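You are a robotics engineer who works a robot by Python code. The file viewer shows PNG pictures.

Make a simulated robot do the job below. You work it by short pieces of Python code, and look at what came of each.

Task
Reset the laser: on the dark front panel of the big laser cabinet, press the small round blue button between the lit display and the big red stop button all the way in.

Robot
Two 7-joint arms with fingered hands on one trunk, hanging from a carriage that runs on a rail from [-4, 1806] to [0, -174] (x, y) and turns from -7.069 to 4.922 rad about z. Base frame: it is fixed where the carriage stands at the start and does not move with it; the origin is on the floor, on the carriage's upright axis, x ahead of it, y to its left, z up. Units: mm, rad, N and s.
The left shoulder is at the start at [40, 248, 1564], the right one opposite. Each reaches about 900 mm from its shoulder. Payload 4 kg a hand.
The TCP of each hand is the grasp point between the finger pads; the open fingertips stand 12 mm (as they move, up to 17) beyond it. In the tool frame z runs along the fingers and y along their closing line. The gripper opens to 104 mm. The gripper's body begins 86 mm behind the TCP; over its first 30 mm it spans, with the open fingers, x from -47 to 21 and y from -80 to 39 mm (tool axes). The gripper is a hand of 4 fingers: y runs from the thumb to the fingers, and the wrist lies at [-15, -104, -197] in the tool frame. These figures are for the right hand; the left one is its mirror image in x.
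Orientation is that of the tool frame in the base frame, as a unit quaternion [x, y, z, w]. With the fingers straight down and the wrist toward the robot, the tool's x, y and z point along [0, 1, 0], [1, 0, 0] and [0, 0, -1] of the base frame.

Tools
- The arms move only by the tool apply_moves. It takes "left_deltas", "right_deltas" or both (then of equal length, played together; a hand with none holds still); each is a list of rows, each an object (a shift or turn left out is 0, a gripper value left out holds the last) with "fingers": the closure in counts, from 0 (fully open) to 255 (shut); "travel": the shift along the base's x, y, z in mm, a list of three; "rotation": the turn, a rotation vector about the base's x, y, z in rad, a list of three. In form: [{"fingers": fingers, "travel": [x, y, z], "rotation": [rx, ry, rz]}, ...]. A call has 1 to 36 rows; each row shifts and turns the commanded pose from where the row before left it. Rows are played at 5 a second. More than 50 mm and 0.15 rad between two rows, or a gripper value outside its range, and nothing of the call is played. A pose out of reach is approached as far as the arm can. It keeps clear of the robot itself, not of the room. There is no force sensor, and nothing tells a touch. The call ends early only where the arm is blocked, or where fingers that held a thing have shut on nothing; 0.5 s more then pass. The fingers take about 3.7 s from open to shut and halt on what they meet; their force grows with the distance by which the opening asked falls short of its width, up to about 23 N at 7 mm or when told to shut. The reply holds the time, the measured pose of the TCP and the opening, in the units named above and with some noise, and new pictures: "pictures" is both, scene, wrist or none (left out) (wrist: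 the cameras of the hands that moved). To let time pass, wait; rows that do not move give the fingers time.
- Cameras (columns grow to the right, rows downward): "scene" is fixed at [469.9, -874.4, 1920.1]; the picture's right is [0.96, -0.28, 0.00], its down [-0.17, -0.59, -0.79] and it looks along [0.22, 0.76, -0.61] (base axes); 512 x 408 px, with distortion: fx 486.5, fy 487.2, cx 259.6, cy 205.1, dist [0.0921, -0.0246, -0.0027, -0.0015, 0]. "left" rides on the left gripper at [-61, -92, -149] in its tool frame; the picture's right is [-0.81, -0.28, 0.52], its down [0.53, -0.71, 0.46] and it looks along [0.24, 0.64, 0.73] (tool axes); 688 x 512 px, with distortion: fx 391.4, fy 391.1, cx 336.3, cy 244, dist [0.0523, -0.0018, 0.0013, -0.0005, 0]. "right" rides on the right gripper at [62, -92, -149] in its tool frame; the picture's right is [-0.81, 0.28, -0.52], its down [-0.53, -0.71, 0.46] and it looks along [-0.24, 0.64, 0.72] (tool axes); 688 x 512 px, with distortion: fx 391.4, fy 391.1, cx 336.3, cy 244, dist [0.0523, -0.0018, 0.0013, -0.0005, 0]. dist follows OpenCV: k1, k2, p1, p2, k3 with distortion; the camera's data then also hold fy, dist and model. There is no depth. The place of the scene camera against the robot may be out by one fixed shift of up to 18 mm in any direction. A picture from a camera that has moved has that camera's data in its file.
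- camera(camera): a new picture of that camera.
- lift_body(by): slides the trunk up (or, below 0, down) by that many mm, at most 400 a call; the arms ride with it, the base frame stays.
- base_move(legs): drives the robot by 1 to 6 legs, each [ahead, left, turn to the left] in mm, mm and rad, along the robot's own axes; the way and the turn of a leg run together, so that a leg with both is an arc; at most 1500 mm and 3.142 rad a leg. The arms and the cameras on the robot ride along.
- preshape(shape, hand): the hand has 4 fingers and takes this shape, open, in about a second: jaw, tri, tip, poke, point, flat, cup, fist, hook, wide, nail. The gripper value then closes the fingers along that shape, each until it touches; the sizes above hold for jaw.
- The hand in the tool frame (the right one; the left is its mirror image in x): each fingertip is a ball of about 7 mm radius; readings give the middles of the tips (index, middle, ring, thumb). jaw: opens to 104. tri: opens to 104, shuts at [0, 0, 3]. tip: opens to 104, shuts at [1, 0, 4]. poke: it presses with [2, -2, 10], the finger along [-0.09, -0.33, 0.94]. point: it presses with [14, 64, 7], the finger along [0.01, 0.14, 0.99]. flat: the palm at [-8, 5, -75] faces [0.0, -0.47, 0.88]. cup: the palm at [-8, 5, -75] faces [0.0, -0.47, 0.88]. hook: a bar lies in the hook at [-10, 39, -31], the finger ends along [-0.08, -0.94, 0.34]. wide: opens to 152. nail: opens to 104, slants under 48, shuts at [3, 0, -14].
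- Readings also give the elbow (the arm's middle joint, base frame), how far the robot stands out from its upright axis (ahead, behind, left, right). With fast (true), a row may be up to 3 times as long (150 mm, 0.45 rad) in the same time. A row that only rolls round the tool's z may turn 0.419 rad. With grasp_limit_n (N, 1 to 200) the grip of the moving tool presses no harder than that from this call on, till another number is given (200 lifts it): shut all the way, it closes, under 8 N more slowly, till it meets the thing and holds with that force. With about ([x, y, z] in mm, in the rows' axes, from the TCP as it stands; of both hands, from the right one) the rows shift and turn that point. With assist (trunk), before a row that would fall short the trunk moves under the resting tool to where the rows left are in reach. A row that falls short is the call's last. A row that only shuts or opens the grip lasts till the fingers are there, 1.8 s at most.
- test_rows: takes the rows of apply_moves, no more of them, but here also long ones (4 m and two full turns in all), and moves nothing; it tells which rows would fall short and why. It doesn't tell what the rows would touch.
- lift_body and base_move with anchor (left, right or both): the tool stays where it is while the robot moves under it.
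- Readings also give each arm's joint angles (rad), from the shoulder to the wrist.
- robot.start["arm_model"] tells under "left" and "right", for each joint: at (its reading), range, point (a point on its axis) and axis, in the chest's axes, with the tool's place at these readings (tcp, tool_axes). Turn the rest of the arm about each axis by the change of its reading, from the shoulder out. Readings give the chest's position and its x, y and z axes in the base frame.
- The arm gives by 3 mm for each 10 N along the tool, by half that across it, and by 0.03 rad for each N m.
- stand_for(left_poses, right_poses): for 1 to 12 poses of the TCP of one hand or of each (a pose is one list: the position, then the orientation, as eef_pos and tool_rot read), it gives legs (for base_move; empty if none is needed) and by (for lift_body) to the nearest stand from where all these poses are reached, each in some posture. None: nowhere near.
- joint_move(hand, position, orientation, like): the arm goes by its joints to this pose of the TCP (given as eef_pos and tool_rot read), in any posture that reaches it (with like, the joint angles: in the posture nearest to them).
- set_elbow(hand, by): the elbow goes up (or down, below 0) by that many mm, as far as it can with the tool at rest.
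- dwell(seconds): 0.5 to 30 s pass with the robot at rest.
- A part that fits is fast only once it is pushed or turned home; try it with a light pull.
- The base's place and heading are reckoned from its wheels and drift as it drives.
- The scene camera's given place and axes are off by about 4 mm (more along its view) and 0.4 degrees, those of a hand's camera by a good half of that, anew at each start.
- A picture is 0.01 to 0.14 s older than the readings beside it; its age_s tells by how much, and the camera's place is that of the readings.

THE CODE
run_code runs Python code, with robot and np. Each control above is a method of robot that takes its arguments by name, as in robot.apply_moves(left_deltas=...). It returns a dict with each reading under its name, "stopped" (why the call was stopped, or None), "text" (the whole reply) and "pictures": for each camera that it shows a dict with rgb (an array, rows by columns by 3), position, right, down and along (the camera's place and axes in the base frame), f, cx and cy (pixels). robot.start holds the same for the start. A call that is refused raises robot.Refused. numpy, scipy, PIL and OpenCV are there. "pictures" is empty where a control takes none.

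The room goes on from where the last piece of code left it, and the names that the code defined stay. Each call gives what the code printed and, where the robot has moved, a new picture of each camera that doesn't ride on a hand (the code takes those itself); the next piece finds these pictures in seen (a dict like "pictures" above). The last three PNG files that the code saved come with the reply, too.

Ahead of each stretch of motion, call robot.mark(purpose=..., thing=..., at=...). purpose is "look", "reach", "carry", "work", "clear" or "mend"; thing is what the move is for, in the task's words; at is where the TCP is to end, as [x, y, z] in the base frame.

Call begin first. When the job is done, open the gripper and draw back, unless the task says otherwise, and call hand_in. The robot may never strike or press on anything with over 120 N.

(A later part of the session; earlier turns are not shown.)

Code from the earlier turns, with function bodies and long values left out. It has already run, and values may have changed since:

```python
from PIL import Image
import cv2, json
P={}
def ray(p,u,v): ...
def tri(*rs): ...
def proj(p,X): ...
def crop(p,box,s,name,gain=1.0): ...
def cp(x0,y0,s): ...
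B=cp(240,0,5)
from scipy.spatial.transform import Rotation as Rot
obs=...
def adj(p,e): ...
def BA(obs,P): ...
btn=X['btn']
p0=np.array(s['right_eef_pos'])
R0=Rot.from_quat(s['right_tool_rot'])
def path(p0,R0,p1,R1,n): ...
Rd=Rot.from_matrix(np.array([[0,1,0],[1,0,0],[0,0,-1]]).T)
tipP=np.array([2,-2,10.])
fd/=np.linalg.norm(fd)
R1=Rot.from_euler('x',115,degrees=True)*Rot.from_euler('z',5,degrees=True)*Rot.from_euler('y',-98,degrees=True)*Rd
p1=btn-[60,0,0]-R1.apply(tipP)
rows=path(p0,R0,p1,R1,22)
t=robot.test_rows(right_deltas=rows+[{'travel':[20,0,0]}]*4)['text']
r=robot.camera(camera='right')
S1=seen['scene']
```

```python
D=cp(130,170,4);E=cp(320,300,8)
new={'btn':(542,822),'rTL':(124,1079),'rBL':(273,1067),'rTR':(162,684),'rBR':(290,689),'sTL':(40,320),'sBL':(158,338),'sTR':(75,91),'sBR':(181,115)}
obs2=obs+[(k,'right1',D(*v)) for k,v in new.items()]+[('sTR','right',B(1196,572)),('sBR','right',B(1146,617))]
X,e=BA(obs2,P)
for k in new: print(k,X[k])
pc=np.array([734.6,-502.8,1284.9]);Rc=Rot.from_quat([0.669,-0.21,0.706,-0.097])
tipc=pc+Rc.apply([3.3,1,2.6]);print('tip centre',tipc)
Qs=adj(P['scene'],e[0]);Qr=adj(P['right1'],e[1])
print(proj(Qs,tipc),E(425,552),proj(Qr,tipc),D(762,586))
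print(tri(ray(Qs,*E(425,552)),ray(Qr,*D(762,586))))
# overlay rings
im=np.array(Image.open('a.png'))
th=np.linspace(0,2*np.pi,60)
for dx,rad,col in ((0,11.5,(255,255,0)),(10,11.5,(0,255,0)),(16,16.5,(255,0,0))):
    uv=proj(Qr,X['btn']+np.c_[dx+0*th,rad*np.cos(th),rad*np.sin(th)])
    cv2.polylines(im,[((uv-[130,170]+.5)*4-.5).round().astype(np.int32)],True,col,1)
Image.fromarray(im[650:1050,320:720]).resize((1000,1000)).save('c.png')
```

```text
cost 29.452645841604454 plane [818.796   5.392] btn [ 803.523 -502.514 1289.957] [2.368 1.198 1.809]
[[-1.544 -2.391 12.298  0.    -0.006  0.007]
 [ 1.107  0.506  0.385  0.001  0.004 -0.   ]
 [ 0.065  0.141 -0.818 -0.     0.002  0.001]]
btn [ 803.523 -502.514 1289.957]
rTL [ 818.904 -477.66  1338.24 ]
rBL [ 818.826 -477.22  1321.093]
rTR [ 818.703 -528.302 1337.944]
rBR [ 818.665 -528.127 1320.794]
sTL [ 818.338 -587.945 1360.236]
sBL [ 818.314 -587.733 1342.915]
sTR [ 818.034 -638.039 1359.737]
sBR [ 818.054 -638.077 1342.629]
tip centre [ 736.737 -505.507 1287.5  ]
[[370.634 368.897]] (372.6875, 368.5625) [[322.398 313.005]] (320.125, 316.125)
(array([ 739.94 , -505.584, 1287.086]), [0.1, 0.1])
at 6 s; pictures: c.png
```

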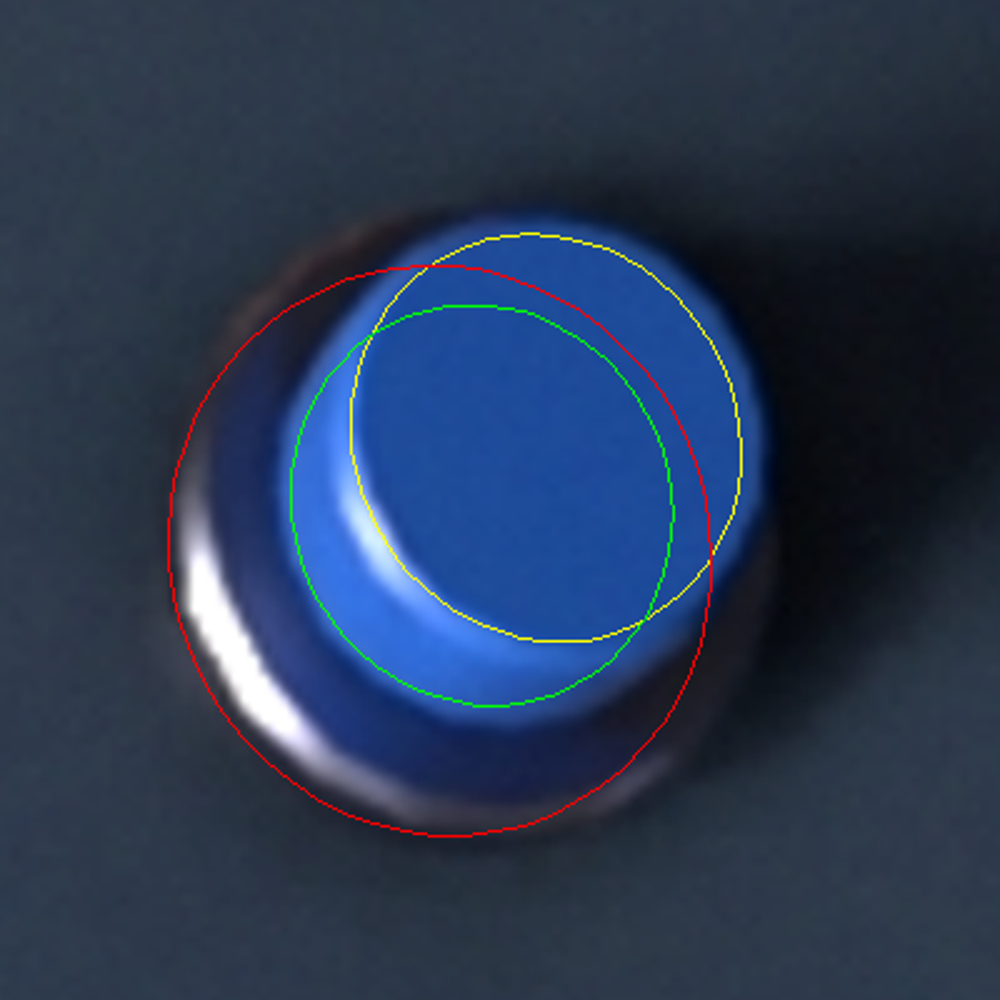

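```python
rows=[{'travel':t} for t in ([12,1,.8],[16,1.2,1],[13,.8,.7],[9,0,0],[6,0,0],[3,0,0],[2,0,0],[2,0,0],[2,0,0])]
tot=np.sum([x['travel'] for x in rows],0)
robot.mark(purpose='work',thing='small round blue reset button',at=(pc+tot).tolist())
r=robot.apply_moves(right_deltas=rows,pictures='both')
def rep(r):
    print(r['stopped'],r['right_eef_pos'],r['right_tool_rot'],r['right_fingertips'],r['right_joint angles'],r['chest position'])
    print('tip',np.array(r['right_eef_pos'])+Rot.from_quat(r['right_tool_rot']).apply(r['right_fingertips'][0]))
    crop(r['pictures']['right'],(230,220,410,400),6,'a.png',1.6)
    crop(r['pictures']['scene'],(320,300,480,408),8,'b.png',1.6)
print('cmd',p1+tot);rep(r);r2=r
```

```text
cmd [ 800.377 -498.936 1287.788]
None [796.2, -503.1, 1287.0] [0.669, -0.211, 0.706, -0.094] [[2.7, -2.7, 1.7], [-8.7, -3.9, -46.7], [-24.4, -7.0, -53.8], [6.4, -4.0, -40.8]] [1.342, -0.211, 1.991, 0.838, -1.246, 0.278, 1.513] [-0.1, -0.0, 1563.6]
tip [ 798.045 -502.103 1290.616]
at 10 s; pictures: scene, a.png, b.png
```

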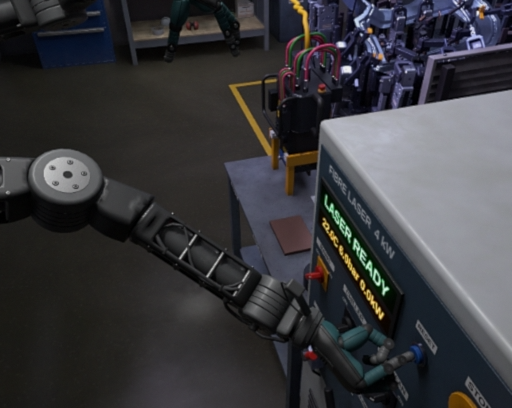

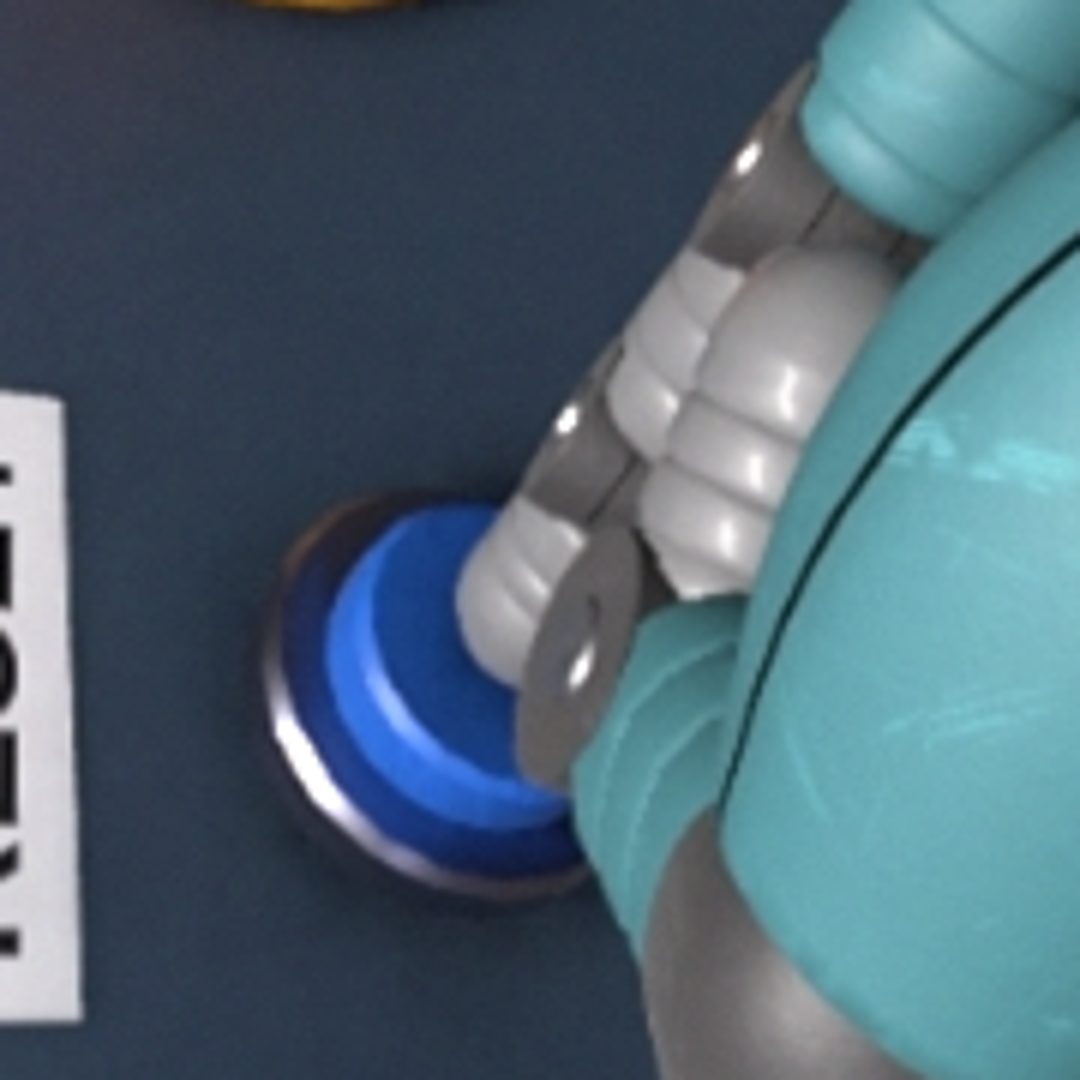

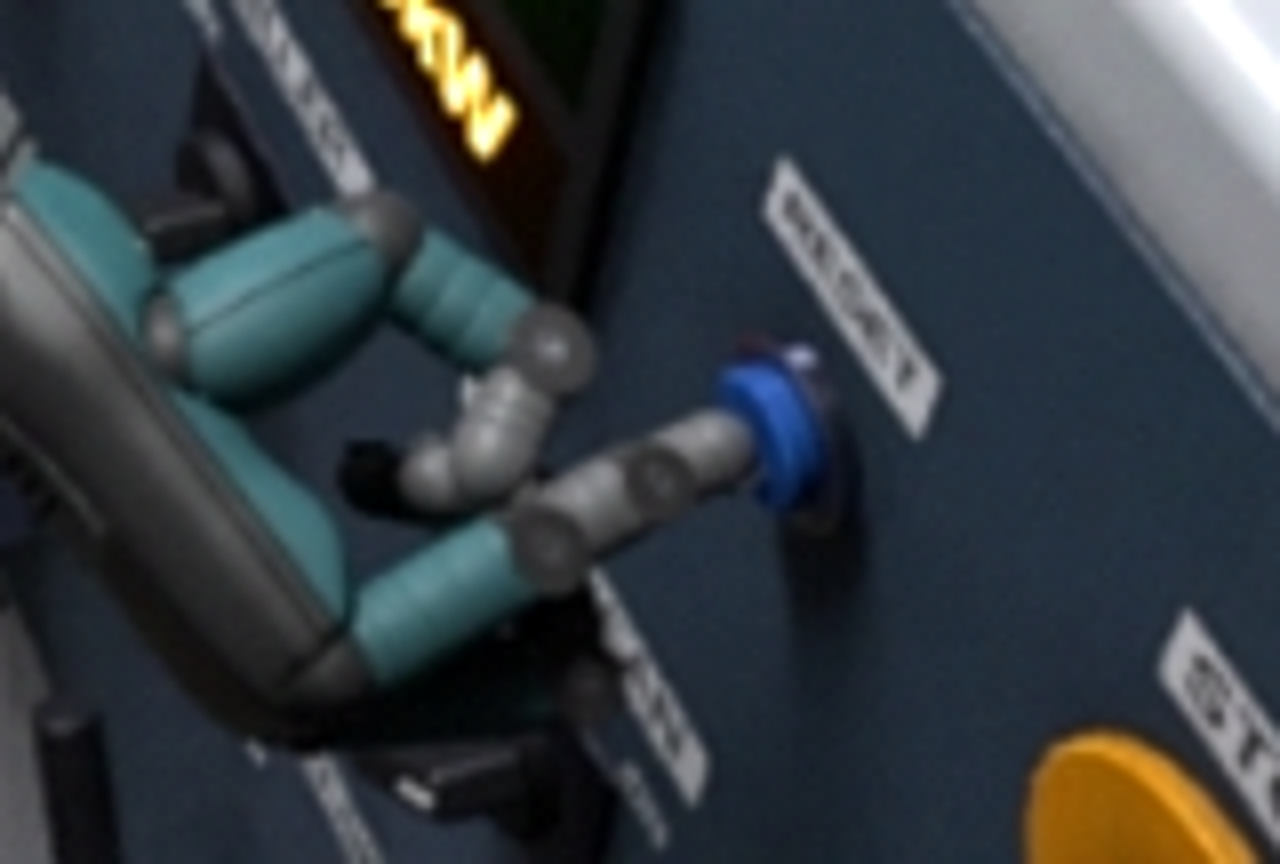

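```python
robot.mark(purpose='work',thing='small round blue reset button',at=(pc+tot+[3,0,0]).tolist())
r=robot.apply_moves(right_deltas=[{'travel':[1.5,0,0]}]*2,pictures='both');rep(r);r3=r
```

```text
None [796.5, -504.7, 1284.5] [0.668, -0.213, 0.707, -0.093] [[2.7, -2.7, 1.7], [-8.7, -3.9, -46.7], [-24.4, -7.0, -53.8], [6.2, -3.0, -41.6]] [1.368, -0.185, 2.077, 0.82, -1.325, 0.318, 1.517] [-0.5, -0.7, 1564.3]
tip [ 798.342 -503.716 1288.12 ]
at 10 s; pictures: scene, a.png, b.png
```

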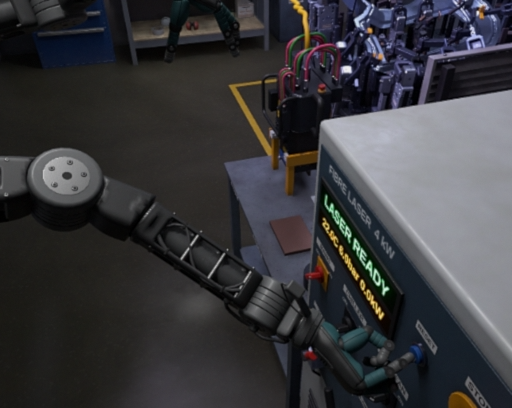

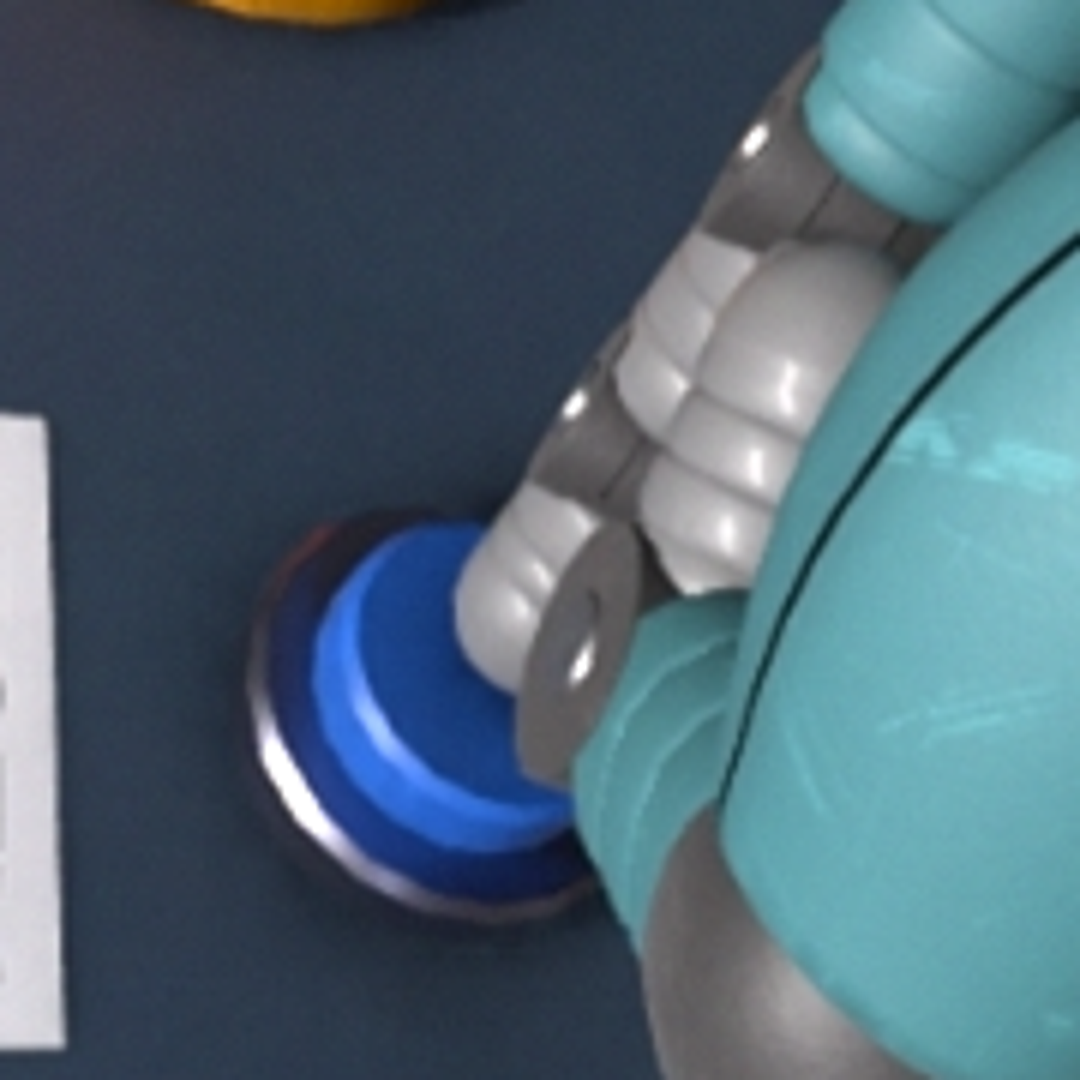

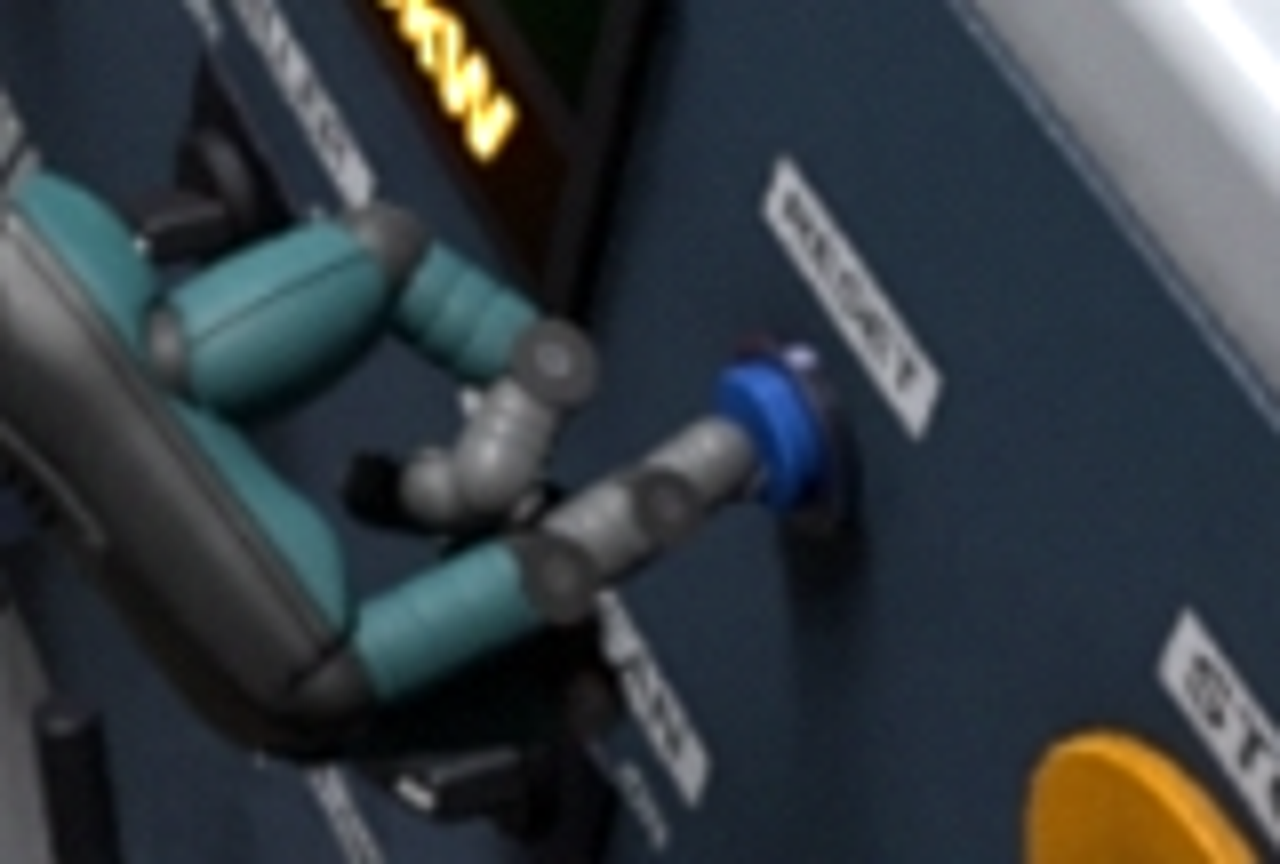

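```python
from scipy.ndimage import map_coordinates
def prof(p):
    # intensity along the button's side wall, on the lines facing the camera
    q=adj(p,e[1]);b=X['btn'];v=q['position']-b;a0=np.arctan2(v[2],v[1])
    xs=np.arange(-6,22,.25);out=[]
    for a in a0+np.linspace(-.15,.15,7):
        pts=b+np.c_[xs,13*np.cos(a)+0*xs,13*np.sin(a)+0*xs]
        uv=proj(q,pts)
        out.append([map_coordinates(p['rgb'][...,c].astype(float),[uv[:,1],uv[:,0]],order=1) for c in range(3)])
    return xs,np.mean(out,0)
for n,p in (('rest',P['right1']),('r2',r2['pictures']['right']),('r3',r3['pictures']['right'])):
    xs,o=prof(p);g=np.gradient(o[2]);m=xs<9
    hi=xs[m][np.argmax(o[0][m])];m2=(xs>7)&(xs<16);ft=xs[m2][np.argmin(g[m2])]
    print(n,'rim highlight',hi,'foot',ft,'height',ft-hi)
ims=[np.array(Image.fromarray(np.clip(p['rgb'][335:375,395:435]*1.7,0,255).astype('uint8')).resize((400,400),Image.BICUBIC)) for p in (S1,r2['pictures']['scene'],r3['pictures']['scene'],seen['scene'])]
Image.fromarray(np.hstack(ims)).save('c.png')
```

```text
rest rim highlight -2.0 foot 8.0 height 10.0
r2 rim highlight 2.5 foot 8.75 height 6.25
r3 rim highlight 1.25 foot 15.75 height 14.5
at 10 s; pictures: c.png
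```

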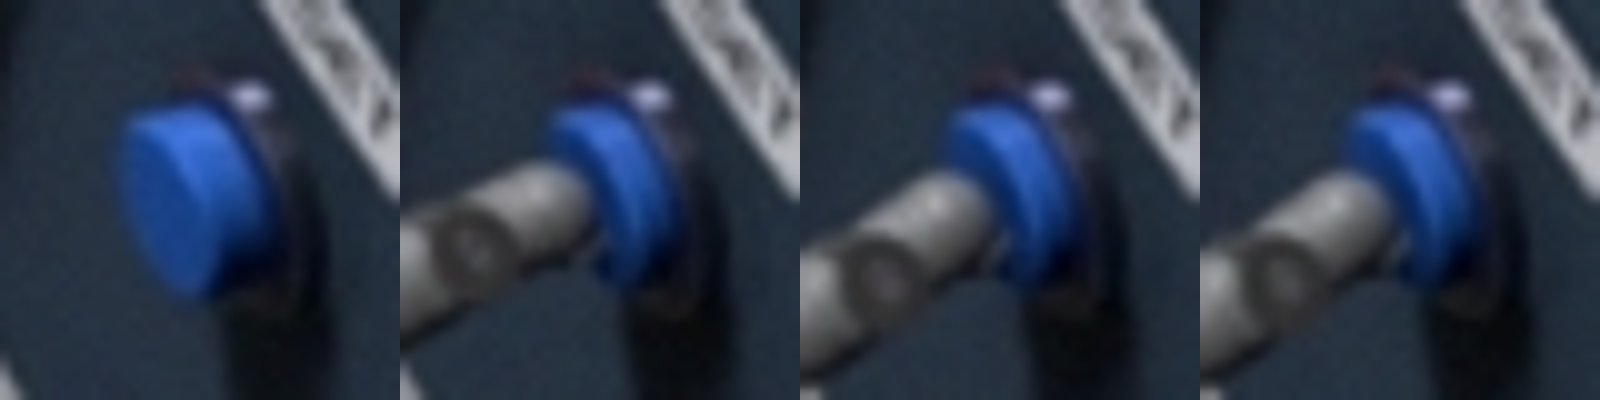

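```python
p4=robot.camera(camera='right')['pictures']['right']
im=np.full((520,1150,3),255,np.uint8)
for (n,p),col in zip((('rest',P['right1']),('r2',r2['pictures']['right']),('r3',r3['pictures']['right']),('now',p4)),((0,0,0),(255,0,0),(0,160,0),(0,0,255))):
    xs,o=prof(p);g=np.gradient(o[2]);m=xs<6
    hi=xs[m][np.argmax(g[m])];m2=(xs>5)&(xs<12);ft=xs[m2][np.argmin(g[m2])]
    print(n,hi,ft,ft-hi)
    cv2.polylines(im,[np.c_[(xs-ft+14)*40,510-o[2]*2].astype(np.int32)],False,col,2)
Image.fromarray(im).save('c.png')
```

```text
rest -3.5 8.0 11.5
r2 1.25 8.75 7.5
r3 0.0 7.5 7.5
now 0.0 7.5 7.5
at 10 s; pictures: c.png
```

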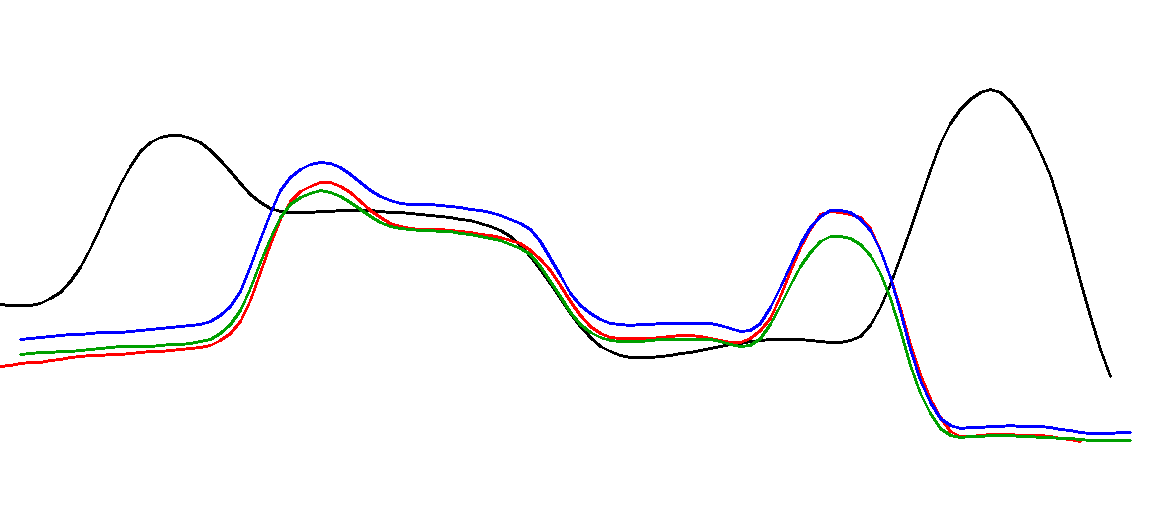

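```python
rows=[{'travel':[-d,0,0]} for d in (8,16,26,30)]+[{'travel':[-d,0,0],'fingers':0} for d in (30,26,16,8)]
t=robot.test_rows(right_deltas=rows)['text'];print(t)
if t.startswith('every row'):
    robot.mark(purpose='clear',thing='small round blue reset button',at=(pc+tot+[3-160,0,0]).tolist())
    r=robot.apply_moves(right_deltas=rows,pictures='both');print(r['text'])
    Image.fromarray(r['pictures']['right']['rgb']).save('a.png')
    crop(r['pictures']['scene'],(260,160,512,408),4,'b.png',1.4)
```

```text
every row is in reach
right fingertips at the last pose, as now bent (base frame): [[646.0, -499.0, 1292.0], [599.0, -485.0, 1281.0], [593.0, -475.0, 1267.0], [603.0, -493.0, 1294.0]]
t: 12.6
left_eef_pos: [607.8, -12.8, 1591.1]
left_tool_rot: [0.707, 0.708, 0.001, 0.0]
left_gripper_width: 103.6
left_shape: jaw
left_fingertips: [[-6.8, 58.2, 2.4], [10.4, 58.9, 3.3], [28.0, 60.7, -0.4], [0.2, -59.3, 2.0]]
left_joint angles: [1.688, 0.169, -1.087, 1.333, 0.963, -1.773, 0.972]
left_elbow: [360.6, 274.9, 1615.3]
right_eef_pos: [644.6, -501.0, 1288.4]
right_tool_rot: [0.669, -0.209, 0.707, -0.097]
right_gripper_width: 0.0
right_shape: poke
right_fingertips: [[3.0, -0.7, 3.1], [-8.7, -3.9, -46.7], [-24.4, -7.0, -53.8], [6.2, -3.0, -41.6]]
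right_joint angles: [1.756, -0.25, 2.567, 1.635, -2.382, 0.771, 2.285]
right_elbow: [354.5, -185.2, 1594.7]
right joints allow a turn about the tool's z of: [0.349, -5.236]
trunk travel left (down, up): [-686.0, 77.0]
robot x, y, heading: [2.9, -2.8, -0.002]
stands out: [682.0, 94.0, 355.0, 533.0]
chest position: [-0.8, -0.1, 1563.0]
chest axes: [[1.0, 0.0, 0.0001], [0.0, 1.0, -0.0001], [-0.0001, 0.0001, 1.0]]
at 13 s; pictures: scene, a.png, b.png
```

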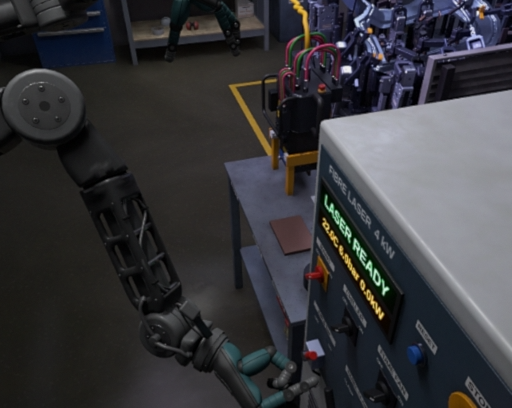

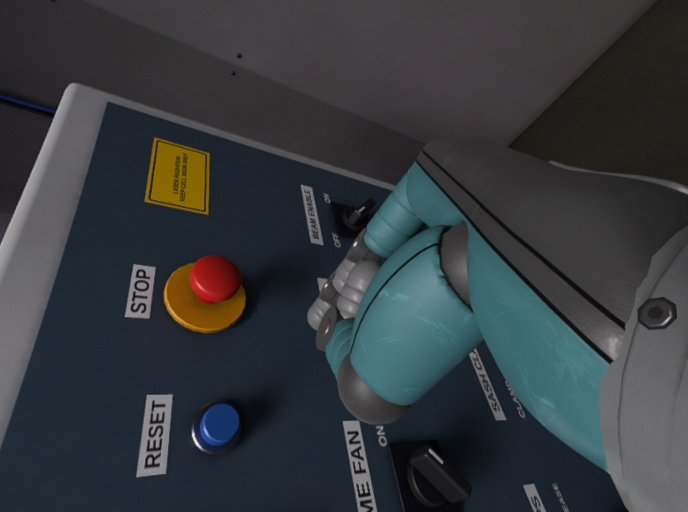

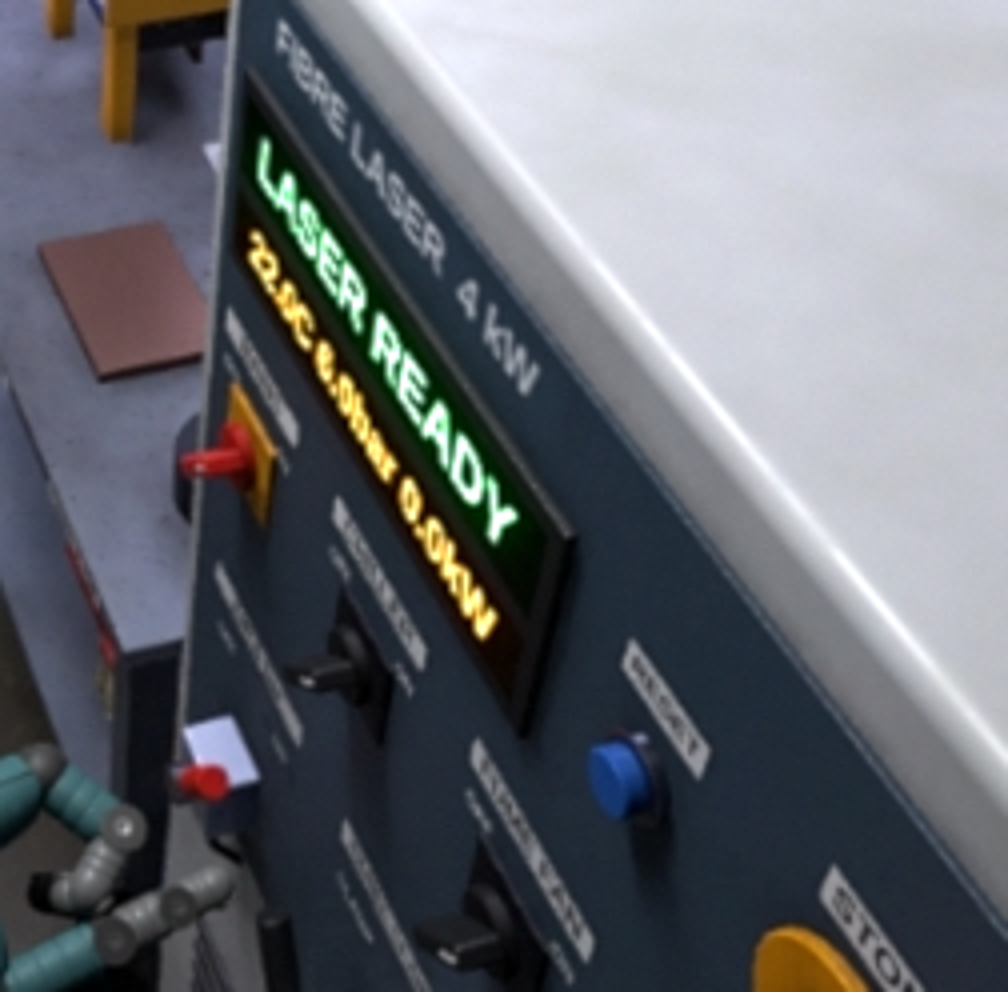

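```python
robot.mark(purpose='clear',thing='small round blue reset button',at=list(r['right_eef_pos']))
r=robot.preshape(shape='jaw',hand='right');print(r['stopped'],r['right_eef_pos'],r['right_gripper_width'],r['right_fingertips'])
```

```text
None [644.4, -501.1, 1288.2] 96.9 [[4.4, 55.5, 2.9], [-11.6, 55.0, 3.8], [-26.5, 50.9, 2.2], [1.2, -56.9, 2.3]]
at 13 s; pictures: scene
```

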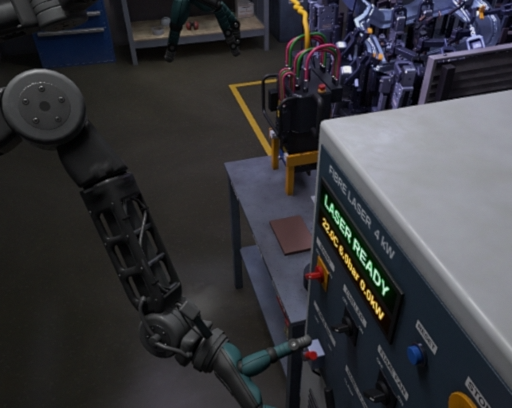

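Request:
hand_in()

```text
Handed in.
```

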